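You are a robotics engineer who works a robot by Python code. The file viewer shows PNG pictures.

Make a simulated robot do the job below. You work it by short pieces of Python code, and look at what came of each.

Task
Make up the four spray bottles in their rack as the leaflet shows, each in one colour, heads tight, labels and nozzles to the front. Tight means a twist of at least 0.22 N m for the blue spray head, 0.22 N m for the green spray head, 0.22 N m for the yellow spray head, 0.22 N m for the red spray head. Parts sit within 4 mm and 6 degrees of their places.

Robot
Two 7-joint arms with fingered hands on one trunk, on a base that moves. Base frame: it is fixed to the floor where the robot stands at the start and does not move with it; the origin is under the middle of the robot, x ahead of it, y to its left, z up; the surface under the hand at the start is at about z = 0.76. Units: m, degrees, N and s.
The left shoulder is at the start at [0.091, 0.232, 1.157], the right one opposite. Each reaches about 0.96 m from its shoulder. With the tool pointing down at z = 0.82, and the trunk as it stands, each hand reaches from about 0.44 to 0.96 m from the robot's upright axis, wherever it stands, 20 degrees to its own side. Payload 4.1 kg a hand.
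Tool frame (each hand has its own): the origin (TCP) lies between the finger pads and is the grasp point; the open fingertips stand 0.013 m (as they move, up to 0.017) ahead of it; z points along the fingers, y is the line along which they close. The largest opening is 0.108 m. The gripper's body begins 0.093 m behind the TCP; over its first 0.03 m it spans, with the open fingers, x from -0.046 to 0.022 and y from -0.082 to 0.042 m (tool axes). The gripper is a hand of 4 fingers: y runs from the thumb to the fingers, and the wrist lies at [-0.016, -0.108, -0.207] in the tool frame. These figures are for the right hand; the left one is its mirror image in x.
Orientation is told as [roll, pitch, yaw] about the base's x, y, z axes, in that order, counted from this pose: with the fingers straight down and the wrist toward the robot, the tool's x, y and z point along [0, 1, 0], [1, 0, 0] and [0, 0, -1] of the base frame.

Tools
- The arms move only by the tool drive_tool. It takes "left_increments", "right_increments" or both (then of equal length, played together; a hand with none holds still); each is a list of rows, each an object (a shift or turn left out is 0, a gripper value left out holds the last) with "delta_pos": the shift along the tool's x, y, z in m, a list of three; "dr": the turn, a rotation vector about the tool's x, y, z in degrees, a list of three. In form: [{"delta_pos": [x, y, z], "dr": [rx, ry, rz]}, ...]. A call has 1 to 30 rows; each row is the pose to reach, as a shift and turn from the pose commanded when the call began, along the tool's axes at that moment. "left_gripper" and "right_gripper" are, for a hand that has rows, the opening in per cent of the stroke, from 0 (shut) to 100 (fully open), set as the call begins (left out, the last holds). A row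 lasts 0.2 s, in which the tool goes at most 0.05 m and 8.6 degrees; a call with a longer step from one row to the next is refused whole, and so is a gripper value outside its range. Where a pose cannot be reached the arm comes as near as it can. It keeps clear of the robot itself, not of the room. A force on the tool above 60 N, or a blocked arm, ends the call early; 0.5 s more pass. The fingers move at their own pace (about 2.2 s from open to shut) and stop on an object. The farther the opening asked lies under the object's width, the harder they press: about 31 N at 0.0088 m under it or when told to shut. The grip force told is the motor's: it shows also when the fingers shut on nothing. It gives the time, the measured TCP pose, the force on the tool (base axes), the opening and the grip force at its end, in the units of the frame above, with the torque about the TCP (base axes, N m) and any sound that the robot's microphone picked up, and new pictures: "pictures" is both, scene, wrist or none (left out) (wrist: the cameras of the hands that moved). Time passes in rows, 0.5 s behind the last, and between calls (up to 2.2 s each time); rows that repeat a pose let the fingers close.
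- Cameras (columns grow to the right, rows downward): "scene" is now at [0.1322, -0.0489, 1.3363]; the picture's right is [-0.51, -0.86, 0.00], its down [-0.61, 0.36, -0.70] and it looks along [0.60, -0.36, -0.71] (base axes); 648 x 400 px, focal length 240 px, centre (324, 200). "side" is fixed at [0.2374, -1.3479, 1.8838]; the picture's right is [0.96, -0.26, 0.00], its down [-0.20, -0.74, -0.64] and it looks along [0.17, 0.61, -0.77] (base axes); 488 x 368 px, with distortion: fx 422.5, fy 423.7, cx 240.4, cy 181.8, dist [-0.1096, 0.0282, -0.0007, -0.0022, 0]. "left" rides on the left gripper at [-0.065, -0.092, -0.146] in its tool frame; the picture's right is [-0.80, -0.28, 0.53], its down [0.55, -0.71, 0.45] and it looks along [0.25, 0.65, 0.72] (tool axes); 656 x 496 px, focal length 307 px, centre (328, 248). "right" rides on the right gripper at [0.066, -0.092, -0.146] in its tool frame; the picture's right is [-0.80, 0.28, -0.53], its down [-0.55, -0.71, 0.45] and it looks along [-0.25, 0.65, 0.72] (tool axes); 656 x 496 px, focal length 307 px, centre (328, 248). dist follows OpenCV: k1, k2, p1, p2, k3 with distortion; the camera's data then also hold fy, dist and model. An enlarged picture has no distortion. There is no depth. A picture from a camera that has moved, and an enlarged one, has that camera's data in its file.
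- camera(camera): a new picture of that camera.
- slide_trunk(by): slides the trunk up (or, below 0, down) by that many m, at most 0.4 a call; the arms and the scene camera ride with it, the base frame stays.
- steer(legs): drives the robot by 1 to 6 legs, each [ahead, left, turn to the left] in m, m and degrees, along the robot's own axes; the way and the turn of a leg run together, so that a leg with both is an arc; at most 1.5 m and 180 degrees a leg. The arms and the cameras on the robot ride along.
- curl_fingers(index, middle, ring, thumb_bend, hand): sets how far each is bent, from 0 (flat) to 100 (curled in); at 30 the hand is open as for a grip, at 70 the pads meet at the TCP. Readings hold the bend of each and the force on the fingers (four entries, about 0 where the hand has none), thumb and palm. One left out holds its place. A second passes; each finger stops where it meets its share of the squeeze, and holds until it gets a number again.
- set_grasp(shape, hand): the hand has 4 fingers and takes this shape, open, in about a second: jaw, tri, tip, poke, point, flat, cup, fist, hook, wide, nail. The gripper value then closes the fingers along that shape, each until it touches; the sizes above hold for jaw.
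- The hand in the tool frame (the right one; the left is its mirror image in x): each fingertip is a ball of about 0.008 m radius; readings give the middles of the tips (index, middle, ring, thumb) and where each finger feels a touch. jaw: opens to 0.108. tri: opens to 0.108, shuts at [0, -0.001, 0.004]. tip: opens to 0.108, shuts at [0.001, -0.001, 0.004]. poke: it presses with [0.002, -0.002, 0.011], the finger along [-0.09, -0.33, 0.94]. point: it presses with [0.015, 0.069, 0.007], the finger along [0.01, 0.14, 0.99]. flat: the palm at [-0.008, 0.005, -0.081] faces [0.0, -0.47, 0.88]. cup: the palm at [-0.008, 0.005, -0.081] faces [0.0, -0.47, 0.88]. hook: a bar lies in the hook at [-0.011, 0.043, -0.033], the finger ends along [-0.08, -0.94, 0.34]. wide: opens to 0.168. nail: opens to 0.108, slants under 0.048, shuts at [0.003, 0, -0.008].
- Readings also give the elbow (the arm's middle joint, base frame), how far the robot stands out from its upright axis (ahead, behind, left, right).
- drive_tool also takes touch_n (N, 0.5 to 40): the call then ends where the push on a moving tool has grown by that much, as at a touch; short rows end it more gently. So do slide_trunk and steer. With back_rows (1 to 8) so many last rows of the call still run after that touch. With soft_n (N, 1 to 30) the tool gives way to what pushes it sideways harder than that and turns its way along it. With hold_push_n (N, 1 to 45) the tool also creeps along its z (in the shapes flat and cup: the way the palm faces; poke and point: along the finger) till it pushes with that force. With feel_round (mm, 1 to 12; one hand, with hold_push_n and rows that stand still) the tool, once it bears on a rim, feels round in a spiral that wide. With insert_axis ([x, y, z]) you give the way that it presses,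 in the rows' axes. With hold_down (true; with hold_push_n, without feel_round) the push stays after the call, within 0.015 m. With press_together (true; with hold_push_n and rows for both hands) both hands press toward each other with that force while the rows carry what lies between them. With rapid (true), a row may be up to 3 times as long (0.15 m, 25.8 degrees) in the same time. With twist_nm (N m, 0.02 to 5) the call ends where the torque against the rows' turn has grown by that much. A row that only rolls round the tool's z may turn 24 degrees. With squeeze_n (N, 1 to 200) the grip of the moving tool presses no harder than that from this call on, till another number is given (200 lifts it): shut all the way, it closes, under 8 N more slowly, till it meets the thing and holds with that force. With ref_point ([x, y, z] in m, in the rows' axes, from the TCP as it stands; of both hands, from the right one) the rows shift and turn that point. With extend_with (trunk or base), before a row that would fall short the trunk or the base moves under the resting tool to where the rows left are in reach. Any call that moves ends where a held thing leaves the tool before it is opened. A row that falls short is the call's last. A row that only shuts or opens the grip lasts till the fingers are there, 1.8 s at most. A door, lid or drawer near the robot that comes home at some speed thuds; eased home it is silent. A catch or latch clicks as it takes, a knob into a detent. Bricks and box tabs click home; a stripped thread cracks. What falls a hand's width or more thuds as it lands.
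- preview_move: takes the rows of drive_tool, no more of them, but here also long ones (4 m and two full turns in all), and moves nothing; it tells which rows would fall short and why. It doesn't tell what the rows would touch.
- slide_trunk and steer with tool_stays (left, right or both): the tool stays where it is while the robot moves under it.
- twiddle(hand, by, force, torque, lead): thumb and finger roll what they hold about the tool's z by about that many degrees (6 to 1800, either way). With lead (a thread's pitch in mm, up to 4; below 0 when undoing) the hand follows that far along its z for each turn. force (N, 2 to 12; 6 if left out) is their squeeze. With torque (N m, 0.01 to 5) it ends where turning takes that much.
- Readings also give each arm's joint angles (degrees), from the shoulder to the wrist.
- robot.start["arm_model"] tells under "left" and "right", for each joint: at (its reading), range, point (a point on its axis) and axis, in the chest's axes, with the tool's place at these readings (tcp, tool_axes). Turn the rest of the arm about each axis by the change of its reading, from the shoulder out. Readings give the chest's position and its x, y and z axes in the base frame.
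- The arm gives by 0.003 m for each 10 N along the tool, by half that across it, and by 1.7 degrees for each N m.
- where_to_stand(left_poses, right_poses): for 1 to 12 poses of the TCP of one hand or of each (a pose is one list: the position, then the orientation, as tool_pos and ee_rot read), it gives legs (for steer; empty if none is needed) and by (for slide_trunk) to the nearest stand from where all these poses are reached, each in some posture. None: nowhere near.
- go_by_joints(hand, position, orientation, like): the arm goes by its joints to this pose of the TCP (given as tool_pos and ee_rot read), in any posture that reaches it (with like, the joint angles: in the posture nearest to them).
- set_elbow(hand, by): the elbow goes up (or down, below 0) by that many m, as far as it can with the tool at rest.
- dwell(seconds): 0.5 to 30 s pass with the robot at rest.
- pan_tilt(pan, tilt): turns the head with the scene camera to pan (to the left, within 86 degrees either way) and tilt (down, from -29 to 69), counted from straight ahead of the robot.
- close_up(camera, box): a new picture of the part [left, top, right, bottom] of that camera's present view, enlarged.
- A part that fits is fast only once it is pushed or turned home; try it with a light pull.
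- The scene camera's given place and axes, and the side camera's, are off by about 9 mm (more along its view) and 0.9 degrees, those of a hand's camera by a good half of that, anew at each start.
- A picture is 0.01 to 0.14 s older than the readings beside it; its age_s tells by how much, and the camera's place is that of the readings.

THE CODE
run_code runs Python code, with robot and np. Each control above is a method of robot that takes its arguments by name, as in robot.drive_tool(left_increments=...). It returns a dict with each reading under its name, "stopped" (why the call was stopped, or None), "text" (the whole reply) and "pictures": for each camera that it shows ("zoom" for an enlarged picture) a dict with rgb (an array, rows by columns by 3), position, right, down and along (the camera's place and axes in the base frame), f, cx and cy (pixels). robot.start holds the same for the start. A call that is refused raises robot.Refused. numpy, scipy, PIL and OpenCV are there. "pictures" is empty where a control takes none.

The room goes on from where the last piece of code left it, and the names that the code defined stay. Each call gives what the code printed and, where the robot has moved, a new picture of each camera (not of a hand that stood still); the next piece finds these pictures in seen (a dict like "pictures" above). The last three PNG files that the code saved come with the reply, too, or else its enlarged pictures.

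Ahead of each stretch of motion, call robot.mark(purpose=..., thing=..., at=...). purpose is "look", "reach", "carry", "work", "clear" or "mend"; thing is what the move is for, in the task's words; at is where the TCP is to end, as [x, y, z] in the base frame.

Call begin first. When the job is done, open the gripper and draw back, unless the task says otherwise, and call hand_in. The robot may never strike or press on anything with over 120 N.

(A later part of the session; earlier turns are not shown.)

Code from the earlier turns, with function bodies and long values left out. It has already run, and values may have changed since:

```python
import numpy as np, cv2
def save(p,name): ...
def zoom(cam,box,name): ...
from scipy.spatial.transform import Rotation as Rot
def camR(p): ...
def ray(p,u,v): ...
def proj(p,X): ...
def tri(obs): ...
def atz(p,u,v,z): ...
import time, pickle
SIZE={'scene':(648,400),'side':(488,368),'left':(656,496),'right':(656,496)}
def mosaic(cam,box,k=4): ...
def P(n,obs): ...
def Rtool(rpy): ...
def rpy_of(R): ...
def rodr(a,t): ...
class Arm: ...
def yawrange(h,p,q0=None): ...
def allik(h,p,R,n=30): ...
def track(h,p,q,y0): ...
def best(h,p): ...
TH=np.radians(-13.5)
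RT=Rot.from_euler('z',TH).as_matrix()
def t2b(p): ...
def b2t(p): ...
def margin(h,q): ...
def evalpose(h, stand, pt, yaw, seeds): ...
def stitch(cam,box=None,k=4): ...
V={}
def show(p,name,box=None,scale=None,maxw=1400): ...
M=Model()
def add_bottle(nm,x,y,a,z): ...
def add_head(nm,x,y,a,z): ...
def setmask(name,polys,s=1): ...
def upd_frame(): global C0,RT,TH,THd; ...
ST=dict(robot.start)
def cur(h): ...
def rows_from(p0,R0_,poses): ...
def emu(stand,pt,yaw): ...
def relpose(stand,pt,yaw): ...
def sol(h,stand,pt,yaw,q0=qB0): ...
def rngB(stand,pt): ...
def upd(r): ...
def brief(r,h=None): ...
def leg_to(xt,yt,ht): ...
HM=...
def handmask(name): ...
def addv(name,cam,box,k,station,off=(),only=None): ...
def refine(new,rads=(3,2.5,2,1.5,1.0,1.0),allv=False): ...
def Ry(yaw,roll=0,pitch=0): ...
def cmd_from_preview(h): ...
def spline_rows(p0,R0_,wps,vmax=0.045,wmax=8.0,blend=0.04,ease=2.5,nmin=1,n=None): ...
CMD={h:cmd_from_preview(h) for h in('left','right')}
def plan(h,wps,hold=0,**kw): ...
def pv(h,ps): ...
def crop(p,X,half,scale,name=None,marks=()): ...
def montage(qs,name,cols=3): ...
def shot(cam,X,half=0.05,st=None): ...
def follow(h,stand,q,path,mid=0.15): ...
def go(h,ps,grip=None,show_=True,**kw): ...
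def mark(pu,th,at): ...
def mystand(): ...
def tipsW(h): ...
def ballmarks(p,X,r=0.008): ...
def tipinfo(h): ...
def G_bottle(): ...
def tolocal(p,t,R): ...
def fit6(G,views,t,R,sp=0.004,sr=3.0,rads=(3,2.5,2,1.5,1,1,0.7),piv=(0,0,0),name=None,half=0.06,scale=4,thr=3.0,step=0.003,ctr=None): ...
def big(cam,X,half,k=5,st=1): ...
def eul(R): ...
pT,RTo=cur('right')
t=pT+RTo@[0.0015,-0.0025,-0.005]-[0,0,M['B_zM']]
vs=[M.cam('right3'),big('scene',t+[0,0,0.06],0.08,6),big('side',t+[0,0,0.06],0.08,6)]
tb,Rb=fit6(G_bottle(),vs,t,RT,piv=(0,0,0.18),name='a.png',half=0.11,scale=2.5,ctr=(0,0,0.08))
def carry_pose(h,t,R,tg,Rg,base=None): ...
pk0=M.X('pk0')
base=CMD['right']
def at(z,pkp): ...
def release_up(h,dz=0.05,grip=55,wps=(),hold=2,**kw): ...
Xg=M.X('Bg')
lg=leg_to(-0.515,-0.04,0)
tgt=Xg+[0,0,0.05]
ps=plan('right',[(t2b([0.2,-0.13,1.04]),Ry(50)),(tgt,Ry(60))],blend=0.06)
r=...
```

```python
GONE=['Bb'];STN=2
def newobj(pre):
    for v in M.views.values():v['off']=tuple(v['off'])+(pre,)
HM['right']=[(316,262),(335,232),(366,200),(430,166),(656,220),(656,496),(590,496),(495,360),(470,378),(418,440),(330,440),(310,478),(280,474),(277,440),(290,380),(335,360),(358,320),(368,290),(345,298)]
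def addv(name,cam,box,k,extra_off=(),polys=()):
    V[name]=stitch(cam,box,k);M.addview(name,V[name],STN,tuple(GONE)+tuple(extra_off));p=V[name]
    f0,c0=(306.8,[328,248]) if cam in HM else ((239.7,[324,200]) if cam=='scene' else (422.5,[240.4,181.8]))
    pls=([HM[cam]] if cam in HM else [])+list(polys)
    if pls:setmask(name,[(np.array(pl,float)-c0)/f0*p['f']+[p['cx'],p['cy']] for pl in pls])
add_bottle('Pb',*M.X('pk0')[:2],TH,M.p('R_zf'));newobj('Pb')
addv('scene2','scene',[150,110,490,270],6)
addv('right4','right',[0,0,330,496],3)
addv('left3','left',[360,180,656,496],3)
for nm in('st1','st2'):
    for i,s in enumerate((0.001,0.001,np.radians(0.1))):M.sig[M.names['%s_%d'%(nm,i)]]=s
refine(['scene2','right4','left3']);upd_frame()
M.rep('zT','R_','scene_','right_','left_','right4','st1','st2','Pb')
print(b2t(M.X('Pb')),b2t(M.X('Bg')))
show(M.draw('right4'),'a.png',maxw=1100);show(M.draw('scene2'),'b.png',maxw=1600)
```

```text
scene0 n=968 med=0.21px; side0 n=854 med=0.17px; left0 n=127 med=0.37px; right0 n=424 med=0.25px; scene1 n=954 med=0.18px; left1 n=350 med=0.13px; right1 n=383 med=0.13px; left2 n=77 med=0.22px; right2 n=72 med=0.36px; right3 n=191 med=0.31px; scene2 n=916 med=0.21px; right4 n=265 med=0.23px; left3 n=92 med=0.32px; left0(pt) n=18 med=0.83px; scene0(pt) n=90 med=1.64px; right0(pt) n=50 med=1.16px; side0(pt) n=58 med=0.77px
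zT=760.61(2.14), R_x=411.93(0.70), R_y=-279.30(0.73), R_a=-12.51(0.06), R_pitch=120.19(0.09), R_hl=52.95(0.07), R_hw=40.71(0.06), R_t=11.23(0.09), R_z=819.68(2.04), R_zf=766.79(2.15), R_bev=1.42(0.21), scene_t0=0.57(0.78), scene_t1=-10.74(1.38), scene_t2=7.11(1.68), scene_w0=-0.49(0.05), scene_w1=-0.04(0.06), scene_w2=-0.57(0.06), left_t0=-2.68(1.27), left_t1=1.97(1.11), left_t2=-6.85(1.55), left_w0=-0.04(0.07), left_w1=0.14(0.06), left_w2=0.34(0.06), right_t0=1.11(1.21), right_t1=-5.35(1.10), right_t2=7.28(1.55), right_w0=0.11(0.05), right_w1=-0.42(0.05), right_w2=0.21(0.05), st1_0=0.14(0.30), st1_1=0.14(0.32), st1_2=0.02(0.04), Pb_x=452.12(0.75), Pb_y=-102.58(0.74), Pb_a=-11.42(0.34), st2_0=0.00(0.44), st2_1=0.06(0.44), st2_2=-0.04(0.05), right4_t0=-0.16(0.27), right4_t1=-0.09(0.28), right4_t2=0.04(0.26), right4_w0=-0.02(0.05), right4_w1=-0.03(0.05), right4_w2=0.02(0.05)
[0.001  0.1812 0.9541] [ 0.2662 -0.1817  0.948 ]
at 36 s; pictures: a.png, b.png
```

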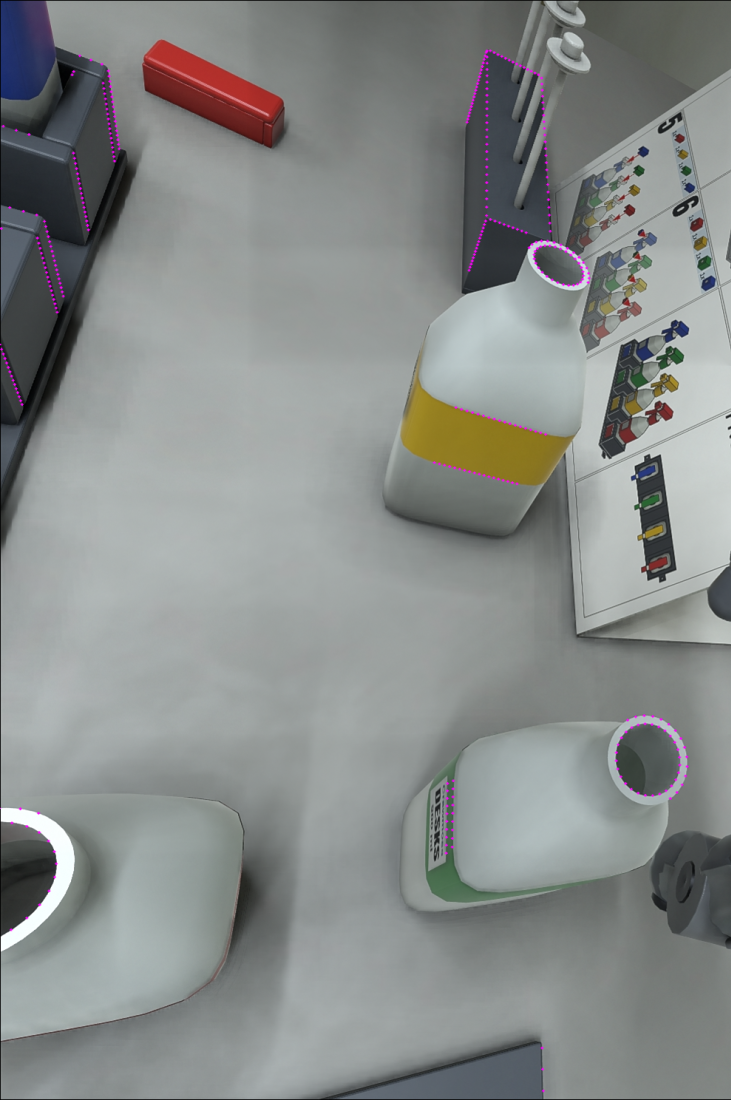

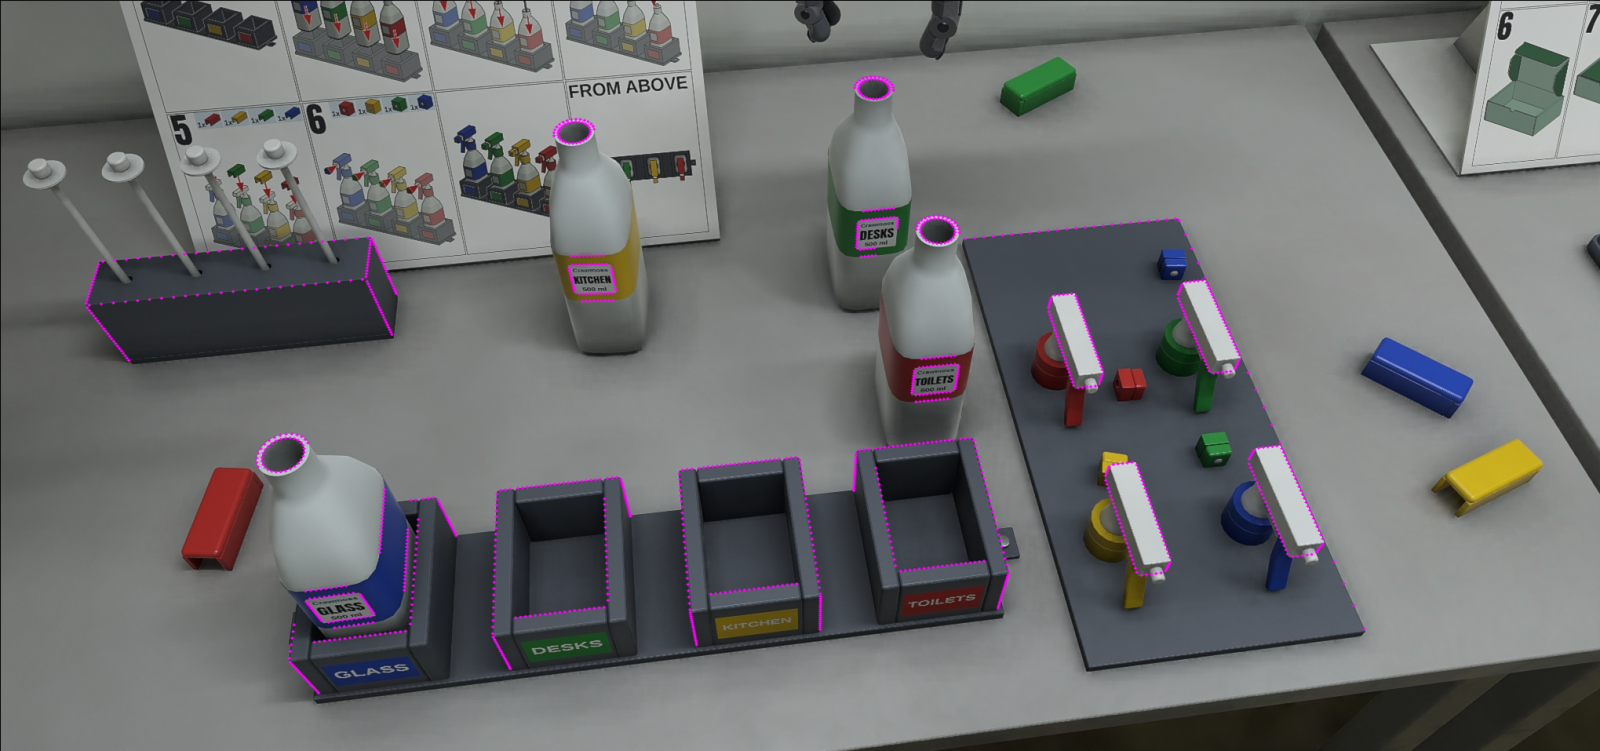

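```python
def offs(h):
    """measured minus commanded position at rest"""
    return np.array(ST[h+'_tool_pos'])-CMD[h][0]
NK=np.array([0.0005,-0.001,-0.005])
def grasp_bottle(c,yaw,name):
    R=Ry(yaw);tgt=M.X('B'+c)-R@NK-np.clip(offs('right'),-0.0015,0.0015)
    ps=plan('right',[(tgt,R)],vmax=0.03);mark('reach',name,tgt);go('right',ps)
    r=go('right',[CMD['right']],grip=0,squeeze_n=18);tipinfo('right');GONE.append('B'+c)
    assert 0.01<r['right_width']<0.03
def above_pocket(i,yaw):
    R=Ry(yaw);t=M.X('pk%d'%i).copy();t[2]=0.838+M['B_zM'];return t-R@NK,R
grasp_bottle('g',60,'green bottle')
p0,R0_=CMD['right'];tg=above_pocket(1,60-(np.degrees(M['Bg_a'])-THd))
ps=plan('right',[(p0+[0,0,0.085],R0_),(t2b([0.14,-0.035,1.035]),R0_),tg],blend=[0.045,0.08,0])
if pv('right',ps):
    mark('carry','green bottle',tg[0]);r=go('right',ps);tipinfo('right')
def measure_bottle(yaw0=0):
    pT,RTo=cur('right');t=pT+RTo@NK-[0,0,M['B_zM']]
    vs=[big('right',t+[0,0,0.13],0.07,3,STN),big('scene',t+[0,0,0.09],0.1,6,STN),big('side',t+[0,0,0.09],0.1,6,STN)]
    tb,Rb=fit6(G_bottle(),vs,t,RT,piv=(0,0,0.18),name='a.png',half=0.11,scale=2.5,ctr=(0,0,0.09),rads=(4,3,2.5,2,1.5,1,1,0.7))
    print('bottom',b2t(tb),eul(Rb),'mouth in tool',RTo.T@(tb+Rb@[0,0,M['B_zM']]-pT));return tb,Rb
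tb,Rb=measure_bottle()
```

```text
t=37.9 stopped=None
 right T=[ 0.2665 -0.183   0.9431] rpy'=[-0.1  0.1 60. ] F=[0.6, 0.5, 0.3] Tq=[0.02, -0.02, 0.01] w=0.0585 g=0.1 q=[ 77.  42. -81.  70. 106. -42. -26.]
 right joints allow a turn about the tool's z of: [10.0, -30.0]
 err mm [ 0.1 -0.7  0.4] deg [-0.14 -0.04  0.01]
t=40.0 stopped=None
 right T=[ 0.268  -0.1825  0.9423] rpy'=[-0.1  0.1 60. ] F=[0.2, -0.4, 0.0] Tq=[0.03, 0.0, -0.05] w=0.0211 g=0.0 q=[ 77.  42. -81.  70. 106. -42. -26.]
 left_mean force: [0.06, -0.01, -0.07]
 right_mean force: [0.0, -0.09, -0.04]
 right joints allow a turn about the tool's z of: [10.0, -30.0]
 err mm [ 1.5 -0.2 -0.4] deg [-0.14 -0.04  0.01]
 tips [[0.0087, 0.0161, 0.0051], [-0.0089, 0.0128, 0.0043], [-0.0264, -0.0069, -0.06], [-0.0006, -0.0235, 0.0027]] ff [0.1, 0.2, 0.0, 0.1, 0.2, 0.0] bend [64.0, 67.0, 95.0, 59.0]
13 rows: every row is in reach
t=43.1 stopped=None
 right T=[-0.0004  0.0622  1.0212] rpy'=[-0.1  0.1 60. ] F=[0.6, 0.8, 0.5] Tq=[-0.03, 0.01, 0.0] w=0.0146 g=17.7 q=[ 87.  37. -91. 122.  50. -50.  59.]
 right_touch: [[0.0085, 0.0085, 0.0046], [-0.0067, 0.0056, 0.0037], None, [0.0005, -0.014, 0.0028]]
 right joints allow a turn about the tool's z of: [120.0, -30.0]
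 err mm [-1.3  1.5  0.8] deg [-0.14 -0.04  0.36]
 tips [[0.0101, 0.0142, 0.0039], [-0.01, 0.0092, 0.0026], [-0.027, -0.0052, -0.0715], [-0.0005, -0.0195, 0.0028]] ff [10.7, 6.7, 0.0, 0.0, 16.1, 0.0] bend [65.0, 70.0, 100.0, 61.0]
 fit n [78, 101, 63] med 0.56 shift mm [-2.4  1.6 -0.9] rot [-2.  -0.9  1.8] sd [0.1 0.1 0.2] [0.2 0.1 0.4]
bottom [-0.001   0.0569  0.838 ] [-2.03 -0.82  1.84] mouth in tool [ 0.0037 -0.0006 -0.0041]
at 43 s; pictures: scene, right, side, a.png
```

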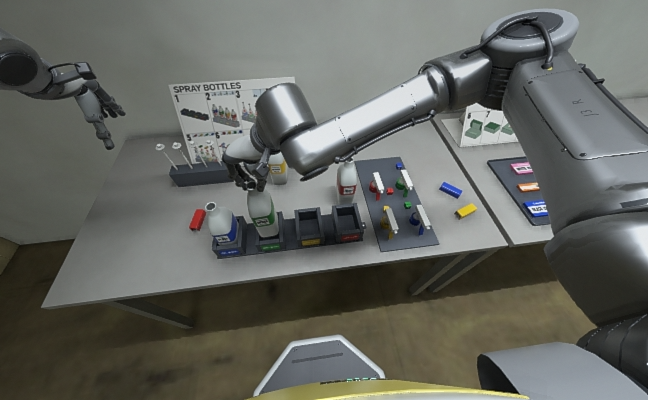

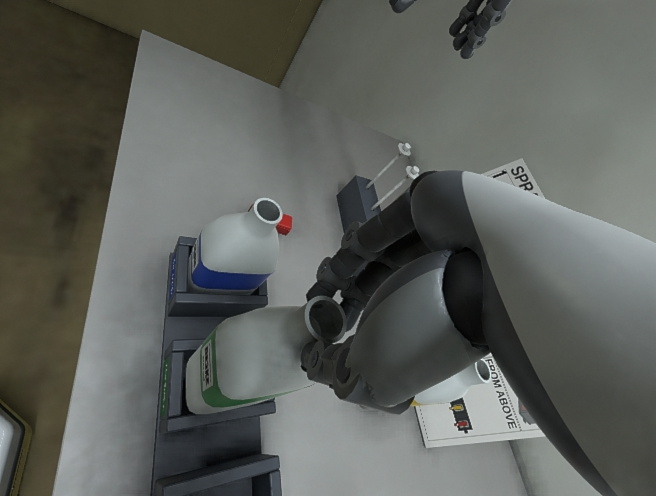

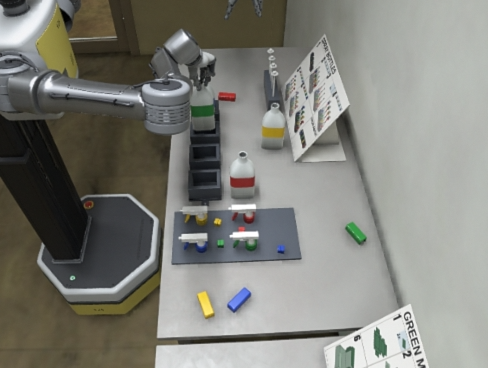

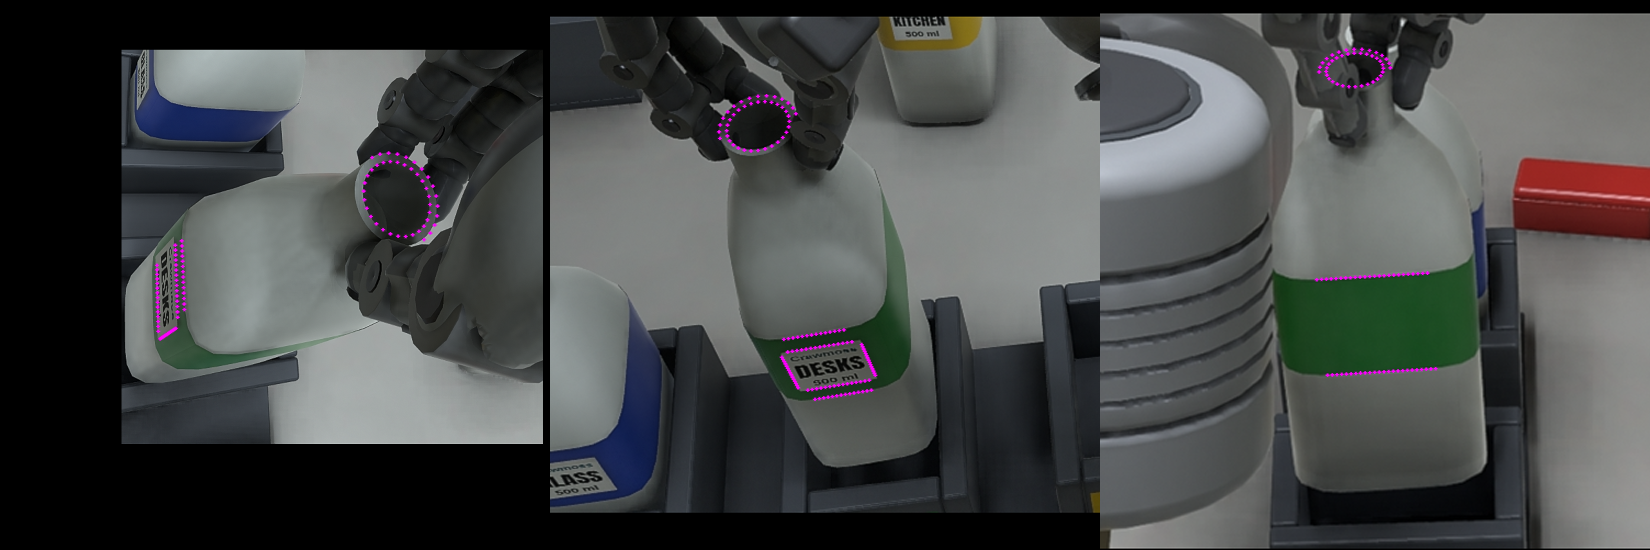

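```python
def insert_bottle(i,tb,Rb,name):
    pkp=M.X('pk%d'%i);base=CMD['right'];z0=ST['right_tool_pos'][2]
    at=lambda z:carry_pose('right',tb,Rb,[pkp[0],pkp[1],z],RT,base)
    ps=[at(0.832),at(0.826)]+[at(z) for z in np.linspace(0.82,0.762,7)]
    mark('carry',name,ps[-1][0]);r=go('right',ps,touch_n=4,show_=False);brief(r,'right')
    zb=tb[2]+ST['right_tool_pos'][2]-z0;print('bottle bottom z now',zb);return zb
zb=insert_bottle(1,tb,Rb,'green bottle')
assert zb<0.7695
def to_bottle(c,yaw,name,prev,via=()):
    X=M.X('B'+c);ps=release_up('right',0.06,wps=list(via)+[(X+[0,0,0.05],Ry(yaw))],blend=0.03)
    assert pv('right',ps);mark('reach',name,X-[0,0,0.005]);return go('right',ps,grip=55)
r=to_bottle('y',45,'yellow bottle','green bottle')
```

```text
t=46.8 stopped=stopped in row 9 (right hand): the force on the tool changed by as much as was asked; the commanded pose now lies on the row's line, as far along as the tool got
 right T=[0.0039 0.0585 0.9527] rpy'=[ 1.7 -1.4 58.1] F=[-0.4, 0.1, 0.8] Tq=[-0.02, -0.02, -0.03] w=0.014 g=18.4 q=[ 77.  35. -92. 118.  40. -48.  60.]
 right_touch: [[0.0077, 0.0089, 0.0041], [-0.007, 0.0043, 0.0034], None, [0.0, -0.0145, 0.0028]]
 right joints allow a turn about the tool's z of: [120.0, -30.0]
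 stopped in row 9 (right hand): the force on the tool changed by as much as was asked; the commanded pose now lies on the row's line, as far along as the tool got
bottle bottom z now 0.7695437305337285
Traceback (most recent call last):
  File "code39", line 9, in <module>
    assert zb<0.7695
           ^^^^^^^^^
AssertionError
at 47 s; pictures: scene, right, side
```

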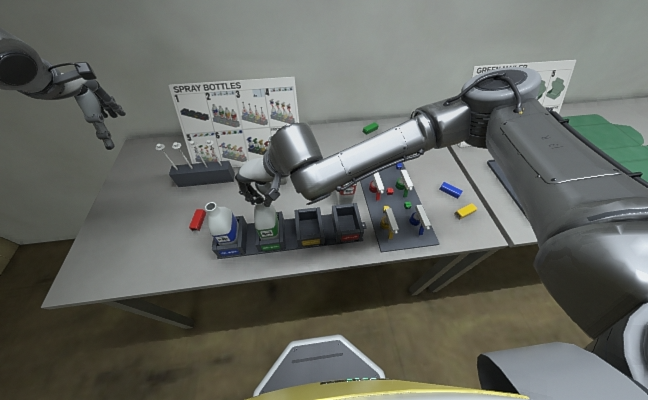

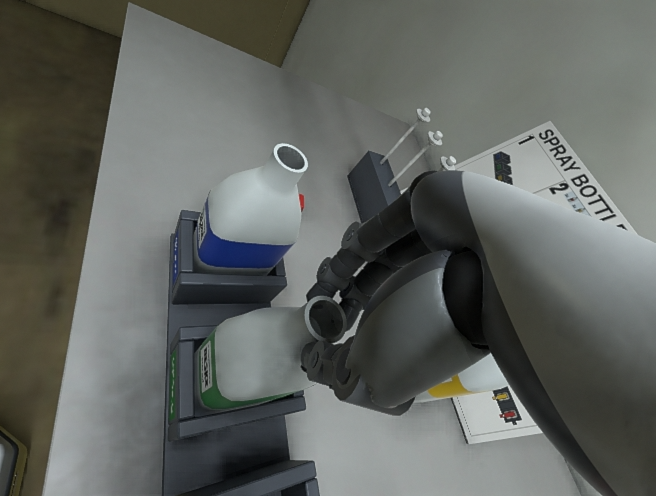

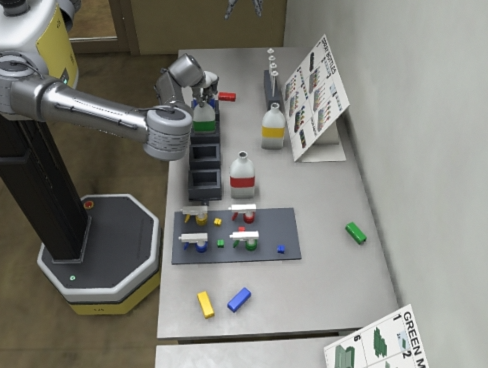

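```python
tb,Rb=measure_bottle();print(b2t(CMD['right'][0]))
```

```text
fit n [89, 100, 68] med 1.00 shift mm [-2.6  2.6 -1.3] rot [-0.4  0.2 -0.3] sd [0.2 0.1 0.2] [0.2 0.1 0.4]
bottom [-0.0003  0.0593  0.7691] [-0.36  0.24 -0.28] mouth in tool [ 0.0041 -0.0001 -0.0036]
[0.0049 0.0573 0.9516]
at 47 s; pictures: a.png
```

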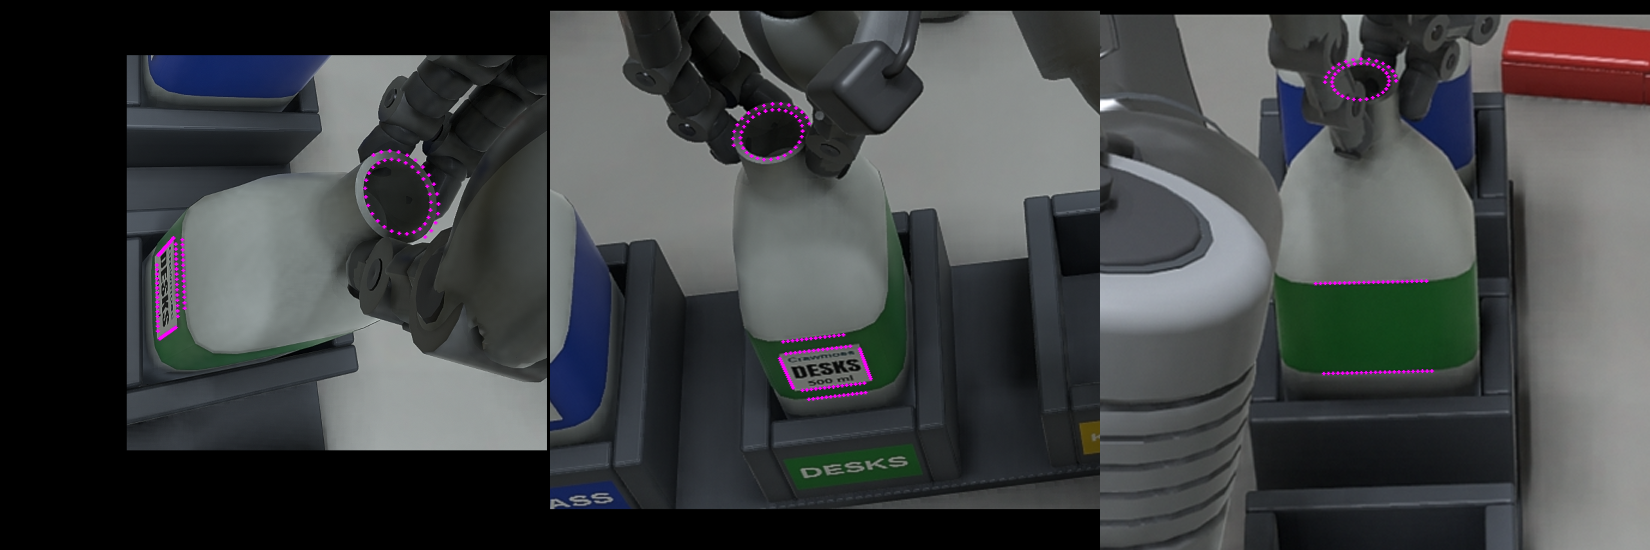

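```python
def to_bottle(c,yaw,name,via=(),sink=0.002):
    X=M.X('B'+c);p0,R0_=CMD['right'];p1=p0-[0,0,sink]
    ps=[(p1,R0_)]*2+spline_rows(p1,R0_,[(p0+[0,0,0.06],R0_)]+list(via)+[(X+[0,0,0.05],Ry(yaw))],blend=0.03)
    assert pv('right',ps);mark('reach',name,X-[0,0,0.005]);return go('right',ps,grip=55)
r=to_bottle('y',40,'yellow bottle')
add_bottle('Pg',*M.X('pk1')[:2],TH,M.p('R_zf'));newobj('Pg')
addv('right5','right',[0,0,330,496],3)
addv('scene3','scene',[150,150,490,270],6,polys=[[(230,100),(648,0),(648,200),(300,170),(250,175)]])
refine(['scene3','right5']);upd_frame()
M.rep('zT','R_','right_','right5','Pb','Pg');print(b2t(M.X('Pb')),b2t(M.X('Pg')),b2t(M.X('By')))
show(M.draw('right5'),'a.png',maxw=1000)
```

```text
12 rows: every row is in reach
t=49.6 stopped=None
 right T=[0.2477 0.0269 0.9991] rpy'=[ 0.2 -0.1 40.2] F=[0.7, 0.5, 0.8] Tq=[-0.02, 0.03, -0.02] w=0.0599 g=0.0 q=[ 88.  27. -91.  77.  71. -41.  39.]
 right joints allow a turn about the tool's z of: [100.0, -50.0]
 err mm [0.4 1.1 1.1] deg [0.22 0.05 0.21]
scene0 n=968 med=0.21px; side0 n=854 med=0.17px; left0 n=127 med=0.37px; right0 n=424 med=0.27px; scene1 n=954 med=0.17px; left1 n=350 med=0.12px; right1 n=383 med=0.12px; left2 n=77 med=0.22px; right2 n=72 med=0.40px; right3 n=191 med=0.32px; scene2 n=916 med=0.20px; right4 n=265 med=0.22px; left3 n=92 med=0.34px; scene3 n=732 med=0.24px; right5 n=151 med=0.27px; left0(pt) n=18 med=0.83px; scene0(pt) n=90 med=1.67px; right0(pt) n=50 med=1.17px; side0(pt) n=58 med=0.78px
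zT=760.09(2.12), R_x=411.86(0.68), R_y=-279.28(0.70), R_a=-12.49(0.05), R_pitch=120.22(0.09), R_hl=52.95(0.06), R_hw=40.69(0.05), R_t=11.17(0.09), R_z=819.25(2.02), R_zf=766.44(2.13), R_bev=1.32(0.20), right_t0=1.21(1.19), right_t1=-5.28(1.06), right_t2=7.35(1.54), right_w0=0.13(0.05), right_w1=-0.45(0.05), right_w2=0.20(0.05), Pb_x=451.89(0.72), Pb_y=-102.49(0.71), Pb_a=-11.39(0.25), Pg_x=426.08(0.71), Pg_y=-220.87(0.71), Pg_a=-11.97(0.38), right5_t0=0.33(0.24), right5_t1=-0.07(0.25), right5_t2=-0.26(0.26), right5_w0=0.07(0.05), right5_w1=-0.05(0.05), right5_w2=-0.02(0.05)
[0.0008 0.1813 0.954 ] [0.0012 0.0601 0.954 ] [0.2475 0.0259 0.9476]
at 50 s; pictures: scene, right, side, a.png
```

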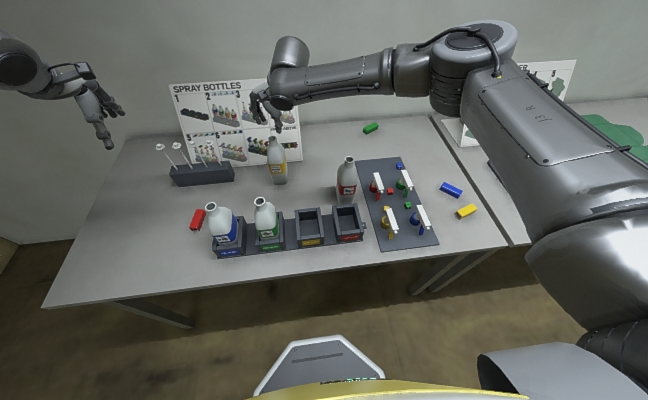

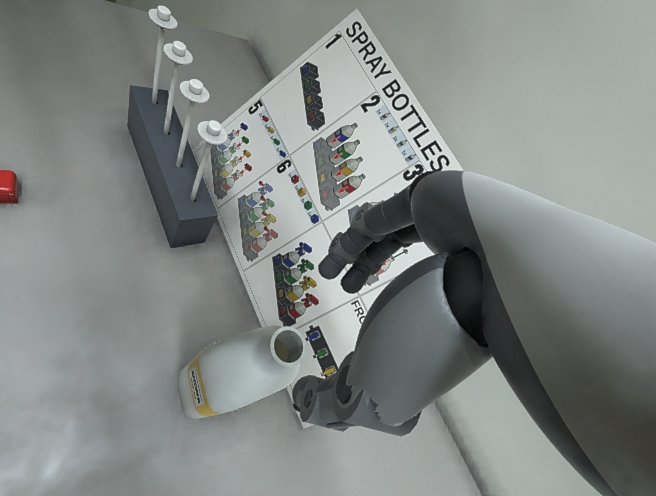

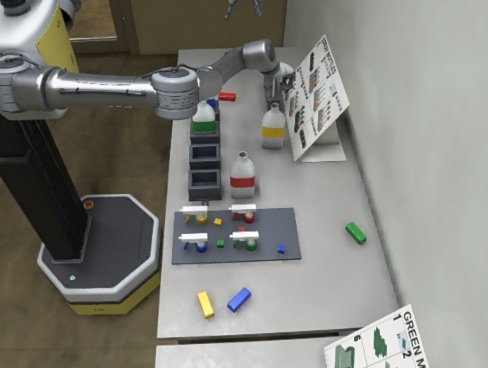

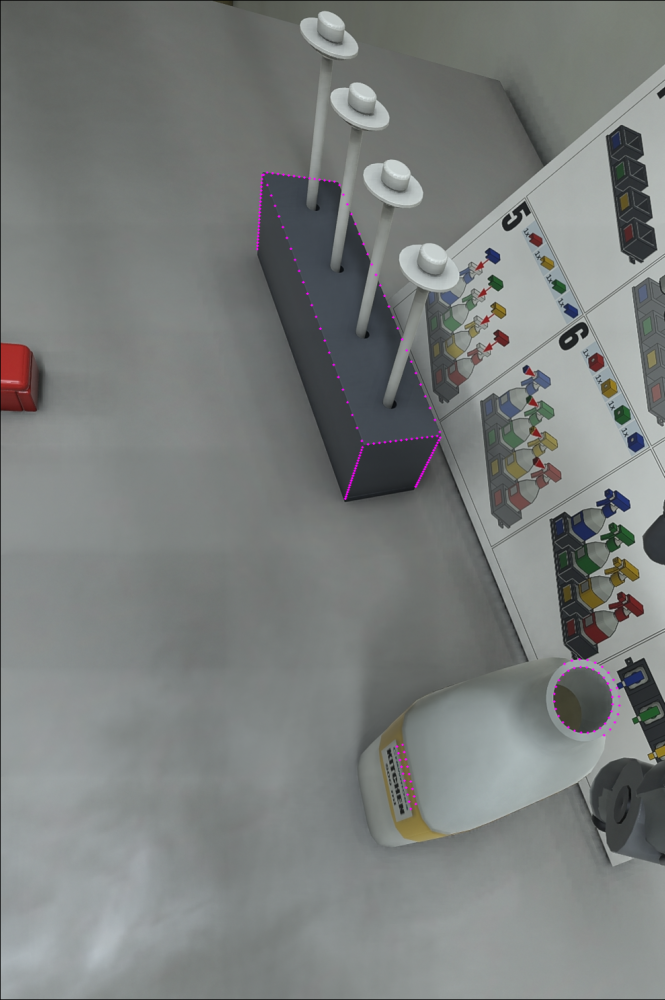

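```python
NK=np.array([0.0015,-0.001,-0.005])
def grasp_bottle(c,yaw,name):
    R=Ry(yaw);tgt=M.X('B'+c)-R@NK-np.clip(offs('right'),-0.001,0.001)
    ps=plan('right',[(tgt,R)],vmax=0.03);mark('reach',name,tgt);go('right',ps)
    r=go('right',[CMD['right']]*4,grip=0,squeeze_n=18);tipinfo('right');GONE.append('B'+c)
    assert 0.01<r['right_width']<0.03
def above_pocket(i,yaw):
    R=Ry(yaw);t=M.X('pk%d'%i).copy();t[2]=0.838+M['B_zM'];return t-R@[0.0035,-0.001,-0.005],R
grasp_bottle('y',40,'yellow bottle')
p0,R0_=CMD['right'];tg=above_pocket(2,40-(np.degrees(M['By_a'])-THd)-2)
ps=plan('right',[(p0+[0,0,0.085],R0_),(t2b([0.1,-0.055,1.035]),tg[1]),tg],blend=[0.045,0.06,0])
if pv('right',ps):
    mark('carry','yellow bottle',tg[0]);r=go('right',ps);tipinfo('right');tb,Rb=measure_bottle()
```

```text
t=50.9 stopped=None
 right T=[0.2482 0.0234 0.9424] rpy'=[ 0.1 -0.2 40.2] F=[0.6, 0.1, 0.2] Tq=[0.0, 0.0, -0.02] w=0.0599 g=0.1 q=[ 82.  25. -92.  74.  66. -38.  40.]
 right joints allow a turn about the tool's z of: [90.0, -10.0]
 err mm [-0.6 -0.8  0.8] deg [ 0.21 -0.09  0.19]
t=53.6 stopped=None
 right T=[0.2483 0.0236 0.9429] rpy'=[ 0.1 -0.2 40.2] F=[-0.5, -1.7, -0.5] Tq=[-0.01, 0.02, 0.0] w=0.0159 g=12.6 q=[ 82.  25. -92.  74.  66. -38.  40.]
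 left_mean force: [-0.15, 0.11, 0.03]
 right_mean force: [0.11, -0.07, 0.23]
 right_touch: [[0.0077, 0.0105, 0.0053], [-0.0071, 0.0073, 0.0038], None, [0.0006, -0.0141, 0.0036]]
 right joints allow a turn about the tool's z of: [90.0, -10.0]
 err mm [-0.5 -0.6  1.3] deg [ 0.21 -0.09  0.19]
 tips [[0.009, 0.0152, 0.005], [-0.01, 0.0117, 0.0037], [-0.0271, -0.007, -0.0675], [-0.0005, -0.0201, 0.0026]] ff [7.3, 4.5, 0.0, 0.1, 11.1, 0.0] bend [64.0, 67.0, 100.0, 61.0]
10 rows: every row is in reach
t=56.3 stopped=None
 right T=[ 0.0035 -0.062   1.023 ] rpy'=[-0.   0.3 43.9] F=[0.5, 0.9, -1.0] Tq=[0.05, -0.01, 0.03] w=0.0146 g=12.1 q=[ 80.  53. -90. 134.  42. -57.  69.]
 right_touch: [[0.0096, 0.0113, 0.0051], [-0.0052, 0.0083, 0.005], None, [0.0011, -0.0124, 0.0031]]
 right joints allow a turn about the tool's z of: [100.0, -40.0]
 err mm [ 0.4 -0.1  2.5] deg [-0.21  0.22  0.02]
 tips [[0.0116, 0.0152, 0.0049], [-0.0104, 0.0107, 0.0034], [-0.027, -0.0042, -0.0701], [-0.0006, -0.0192, 0.003]] ff [10.1, 7.2, 0.0, 0.0, 10.3, 0.0] bend [64.0, 68.0, 100.0, 62.0]
 fit n [85, 85, 76] med 0.68 shift mm [-2.3  3.6 -1.2] rot [-1.7 -1.2 -1.6] sd [0.1 0.1 0.2] [0.2 0.1 0.4]
bottom [ 0.0033 -0.0634  0.8394] [-1.69 -1.25 -1.63] mouth in tool [ 0.0059 -0.0001 -0.0038]
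at 56 s; pictures: scene, right, side, a.png
```

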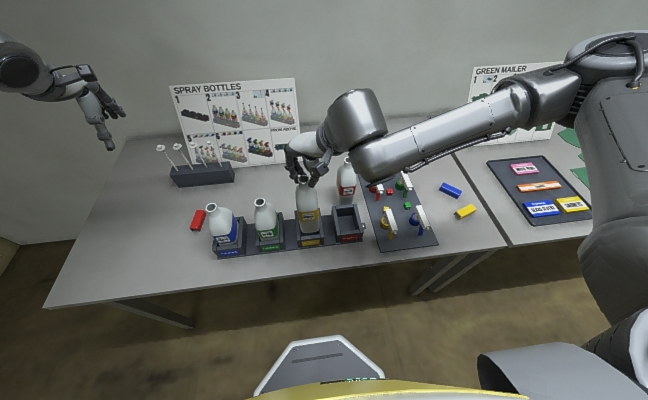

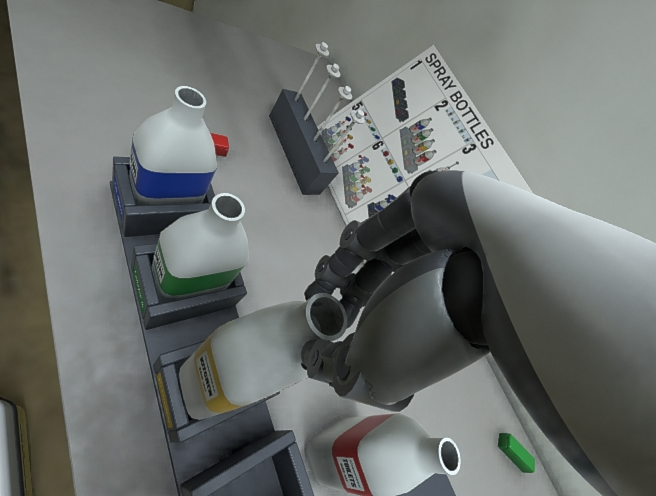

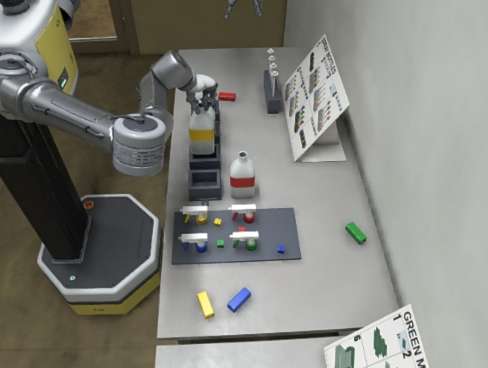

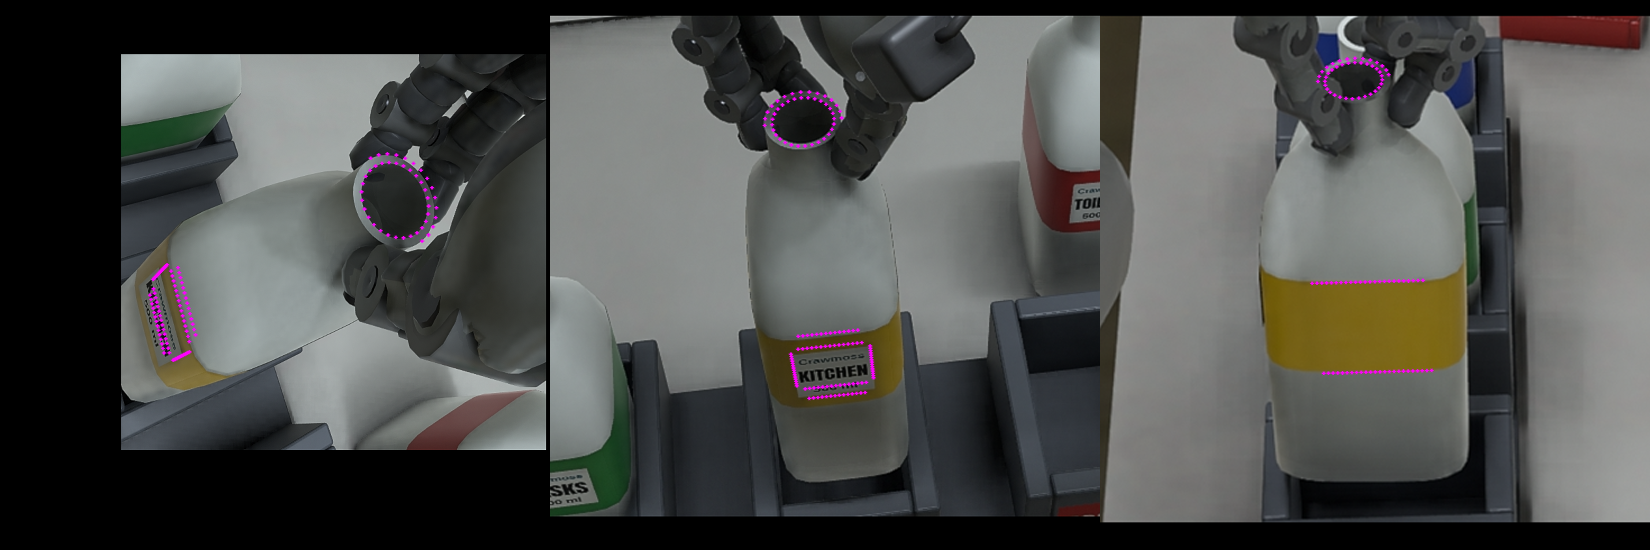

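```python
import io,contextlib
r=robot.camera(camera='right');print(r.keys(),r['text'])
MNT={}
for h in('left','right'):
    p_=robot.start['pictures'][h];pT=np.array(robot.start[h+'_tool_pos']);RTo=Rtool(robot.start[h+'_ee_rot']);MNT[h]=(RTo.T@(p_['position']-pT),RTo.T@camR(p_));print(MNT[h])
def toolpose(h,raw=None):
    p_=raw or robot.camera(camera=h)['pictures'][h];R=camR(p_)@MNT[h][1].T;return np.array(p_['position'])-R@MNT[h][0],R
print(toolpose('right')[0],rpy_of(toolpose('right')[1]),ST['right_tool_pos'],ST['right_ee_rot'])
def score(G,views,t,R,step=0.003):
    s=0
    for i,p in enumerate(views):
        k='v%d'%i;G.views[k]['p']=tolocal(p,t,R);G.eobs.pop(k,None);G.measure(k,0.7,3.0,step)
        if k in G.eobs:
            e=G.eobs[k];L=G.world(e['A'],e['F'])[0];r=((proj(p,L@R.T+t)-e['x'])*e['n']).sum(1)/e['sig'];s+=np.exp(-0.5*r**2).sum()
    return s
def multifit(Gf,views,t,R,starts,piv,**kw):
    res=[];piv=np.array(piv,float);name=kw.pop('name',None)
    G=Gf()
    for d in starts:
        d=np.array(d,float);Ri=Rot.from_rotvec(RT@np.radians(d[3:])).as_matrix()@R;ti=t+R@piv-Ri@piv+RT@d[:3]*1e-3
        with contextlib.redirect_stdout(io.StringIO()):a,b=fit6(G,views,ti,Ri,piv=piv,**kw)
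        res.append((score(G,views,a,b),a,b))
    res.sort(key=lambda x:-x[0]);print(' scores',[round(x[0]) for x in res])
    kw['rads']=(1,0.7,0.7);return fit6(G,views,res[0][1],res[0][2],piv=piv,name=name,**kw)
def measure_bottle(vs=None):
    pT,RTo=toolpose('right');t=pT+RTo@[0.004,-0.001,-0.004]-[0,0,M['B_zM']]
    vs=vs or [big('right',t+[0,0,0.13],0.07,3,STN),big('scene',t+[0,0,0.09],0.1,6,STN),big('side',t+[0,0,0.09],0.1,6,STN)]
    tb,Rb=multifit(G_bottle,vs,t,RT,[(0,0,0,a,b,0) for a in(-2,0,2) for b in(-2,0,2)],piv=(0,0,0.18),name='a.png',half=0.11,scale=2.5,ctr=(0,0,0.09),rads=(3,2.5,2,1.5,1,1))
    print('bottom',b2t(tb),eul(Rb),'mouth in tool',RTo.T@(tb+Rb@[0,0,M['B_zM']]-pT));return tb,Rb
t0=time.time();tb,Rb=measure_bottle();print(time.time()-t0)
```

```text
dict_keys(['stopped', 'text', 'taken', 'pictures']) taken
(array([-0.0653, -0.0928, -0.1441]), array([[-0.7984,  0.5474,  0.2507],
       [-0.2796, -0.7059,  0.6508],
       [ 0.5332,  0.4495,  0.7167]]))
(array([ 0.0663, -0.0915, -0.147 ]), array([[-0.7982, -0.5487, -0.2488],
       [ 0.2817, -0.705 ,  0.6509],
       [-0.5325,  0.4495,  0.7172]]))
[ 0.4008 -0.3407  1.0205] [-0.0699  0.3478 31.4473] [0.4019, -0.3406, 1.023] [0.0, 0.3, 31.4]
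 scores [205, 205, 205, 205, 204, 204, 156, 155, 155]
 fit n [101, 100, 77] med 0.56 shift mm [-0. -0. -0.] rot [-0. -0. -0.] sd [0.1 0.1 0.1] [0.2 0.1 0.3]
bottom [-0.0049 -0.0628  0.8396] [-1.57  1.34 -0.96] mouth in tool [ 0.0053  0.0011 -0.0065]
6.785414457321167
at 56 s; pictures: a.png
```

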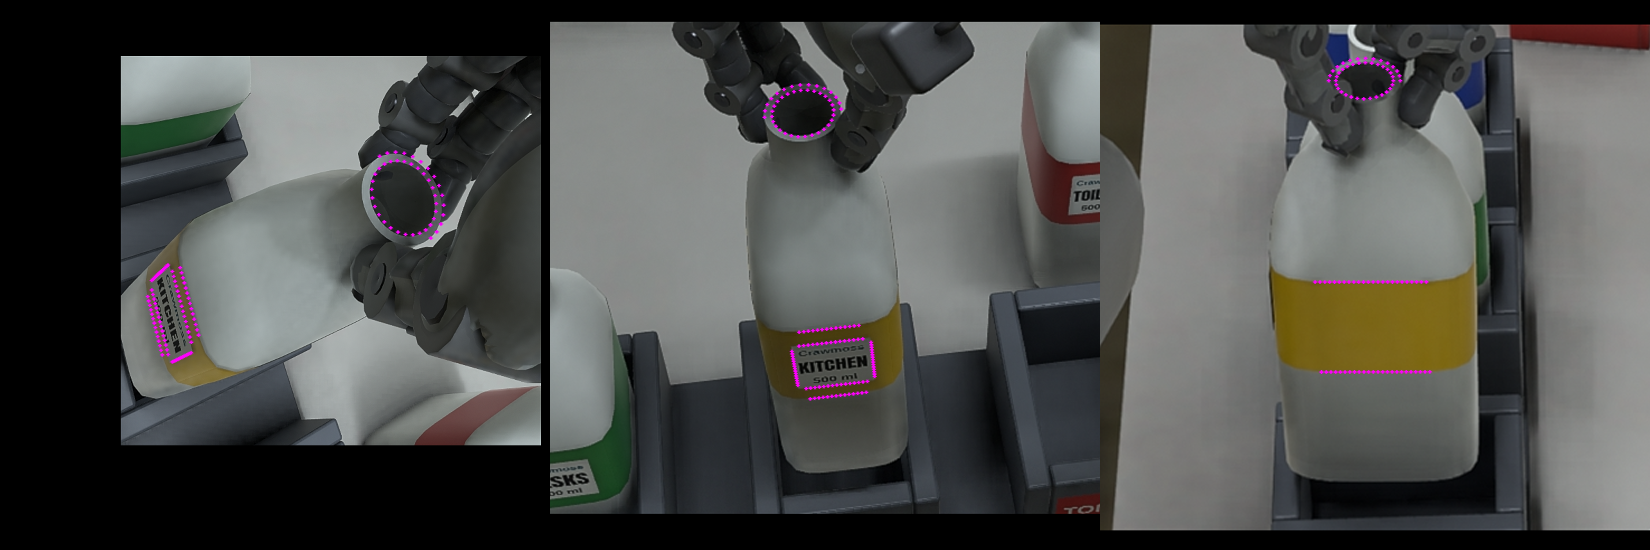

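```python
Rn=(MNT['right'][1]+np.diag([-1,1,1])@MNT['left'][1]@np.diag([-1,1,1]))/2;u_,_,vt_=np.linalg.svd(Rn);Rn=u_@vt_
MNT={'right':(np.array([0.0655,-0.092,-0.146]),Rn),'left':(np.array([-0.0655,-0.092,-0.146]),np.diag([-1,1,1])@Rn@np.diag([-1,1,1]))}
TL=[]
def chk(h):
    a,R=toolpose(h);b,R2=cur(h);c,R3=CMD[h]
    o=np.r_[RT.T@(a-c)*1e3,RT.T@(b-c)*1e3,RT.T@np.degrees(Rot.from_matrix(R@R3.T).as_rotvec()),RT.T@np.degrees(Rot.from_matrix(R2@R3.T).as_rotvec())];TL.append(o);print(' cam-cmd',o[:3].round(1),o[6:9].round(2),'read-cmd',o[3:6].round(1),o[9:].round(2))
chk('right')
zb=insert_bottle(2,tb,Rb,'yellow bottle');chk('right')
assert zb<0.771
r=to_bottle('r',70,'red bottle',sink=0.0015);chk('right')
```

```text
cam-cmd [-0.9  0.6  0.9] [-0.29  0.23  0.13] read-cmd [ 0.4 -0.1  2.5] [-0.21  0.22  0.02]
t=60.0 stopped=stopped in row 9 (right hand): the force on the tool changed by as much as was asked; the commanded pose now lies on the row's line, as far along as the tool got
 right T=[ 0.0038 -0.0638  0.9519] rpy'=[-0.  -1.8 44.8] F=[-0.5, 0.6, 1.4] Tq=[0.02, -0.02, 0.0] w=0.0147 g=15.3 q=[ 70.  51. -92. 130.  29. -54.  69.]
 right_touch: [[0.0085, 0.0095, 0.0042], [-0.0039, 0.0076, 0.0055], None, [0.0015, -0.0142, 0.0031]]
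 right joints allow a turn about the tool's z of: [100.0, -40.0]
 stopped in row 9 (right hand): the force on the tool changed by as much as was asked; the commanded pose now lies on the row's line, as far along as the tool got
bottle bottom z now 0.7684589674818023
 cam-cmd [-1.   0.6  1.7] [-0.3   0.07 -0.  ] read-cmd [0.1 0.4 1.7] [-0.3   0.06 -0.03]
10 rows: every row is in reach
t=62.5 stopped=None
 right T=[ 0.124  -0.1981  0.9972] rpy'=[ 0.1 -0.1 70.1] F=[0.2, 0.7, 0.6] Tq=[0.01, -0.02, 0.01] w=0.0591 g=0.1 q=[ 89.  62. -98. 107. 108. -31. -20.]
 right joints allow a turn about the tool's z of: [0.0, -170.0]
 err mm [-0.6  0.5 -0.4] deg [0.13 0.06 0.09]
 cam-cmd [0.8 0.5 0.1] [-0.09  0.14  0.08] read-cmd [-0.6  0.5 -0.4] [0.13 0.06 0.09]
at 62 s; pictures: scene, right, side
```

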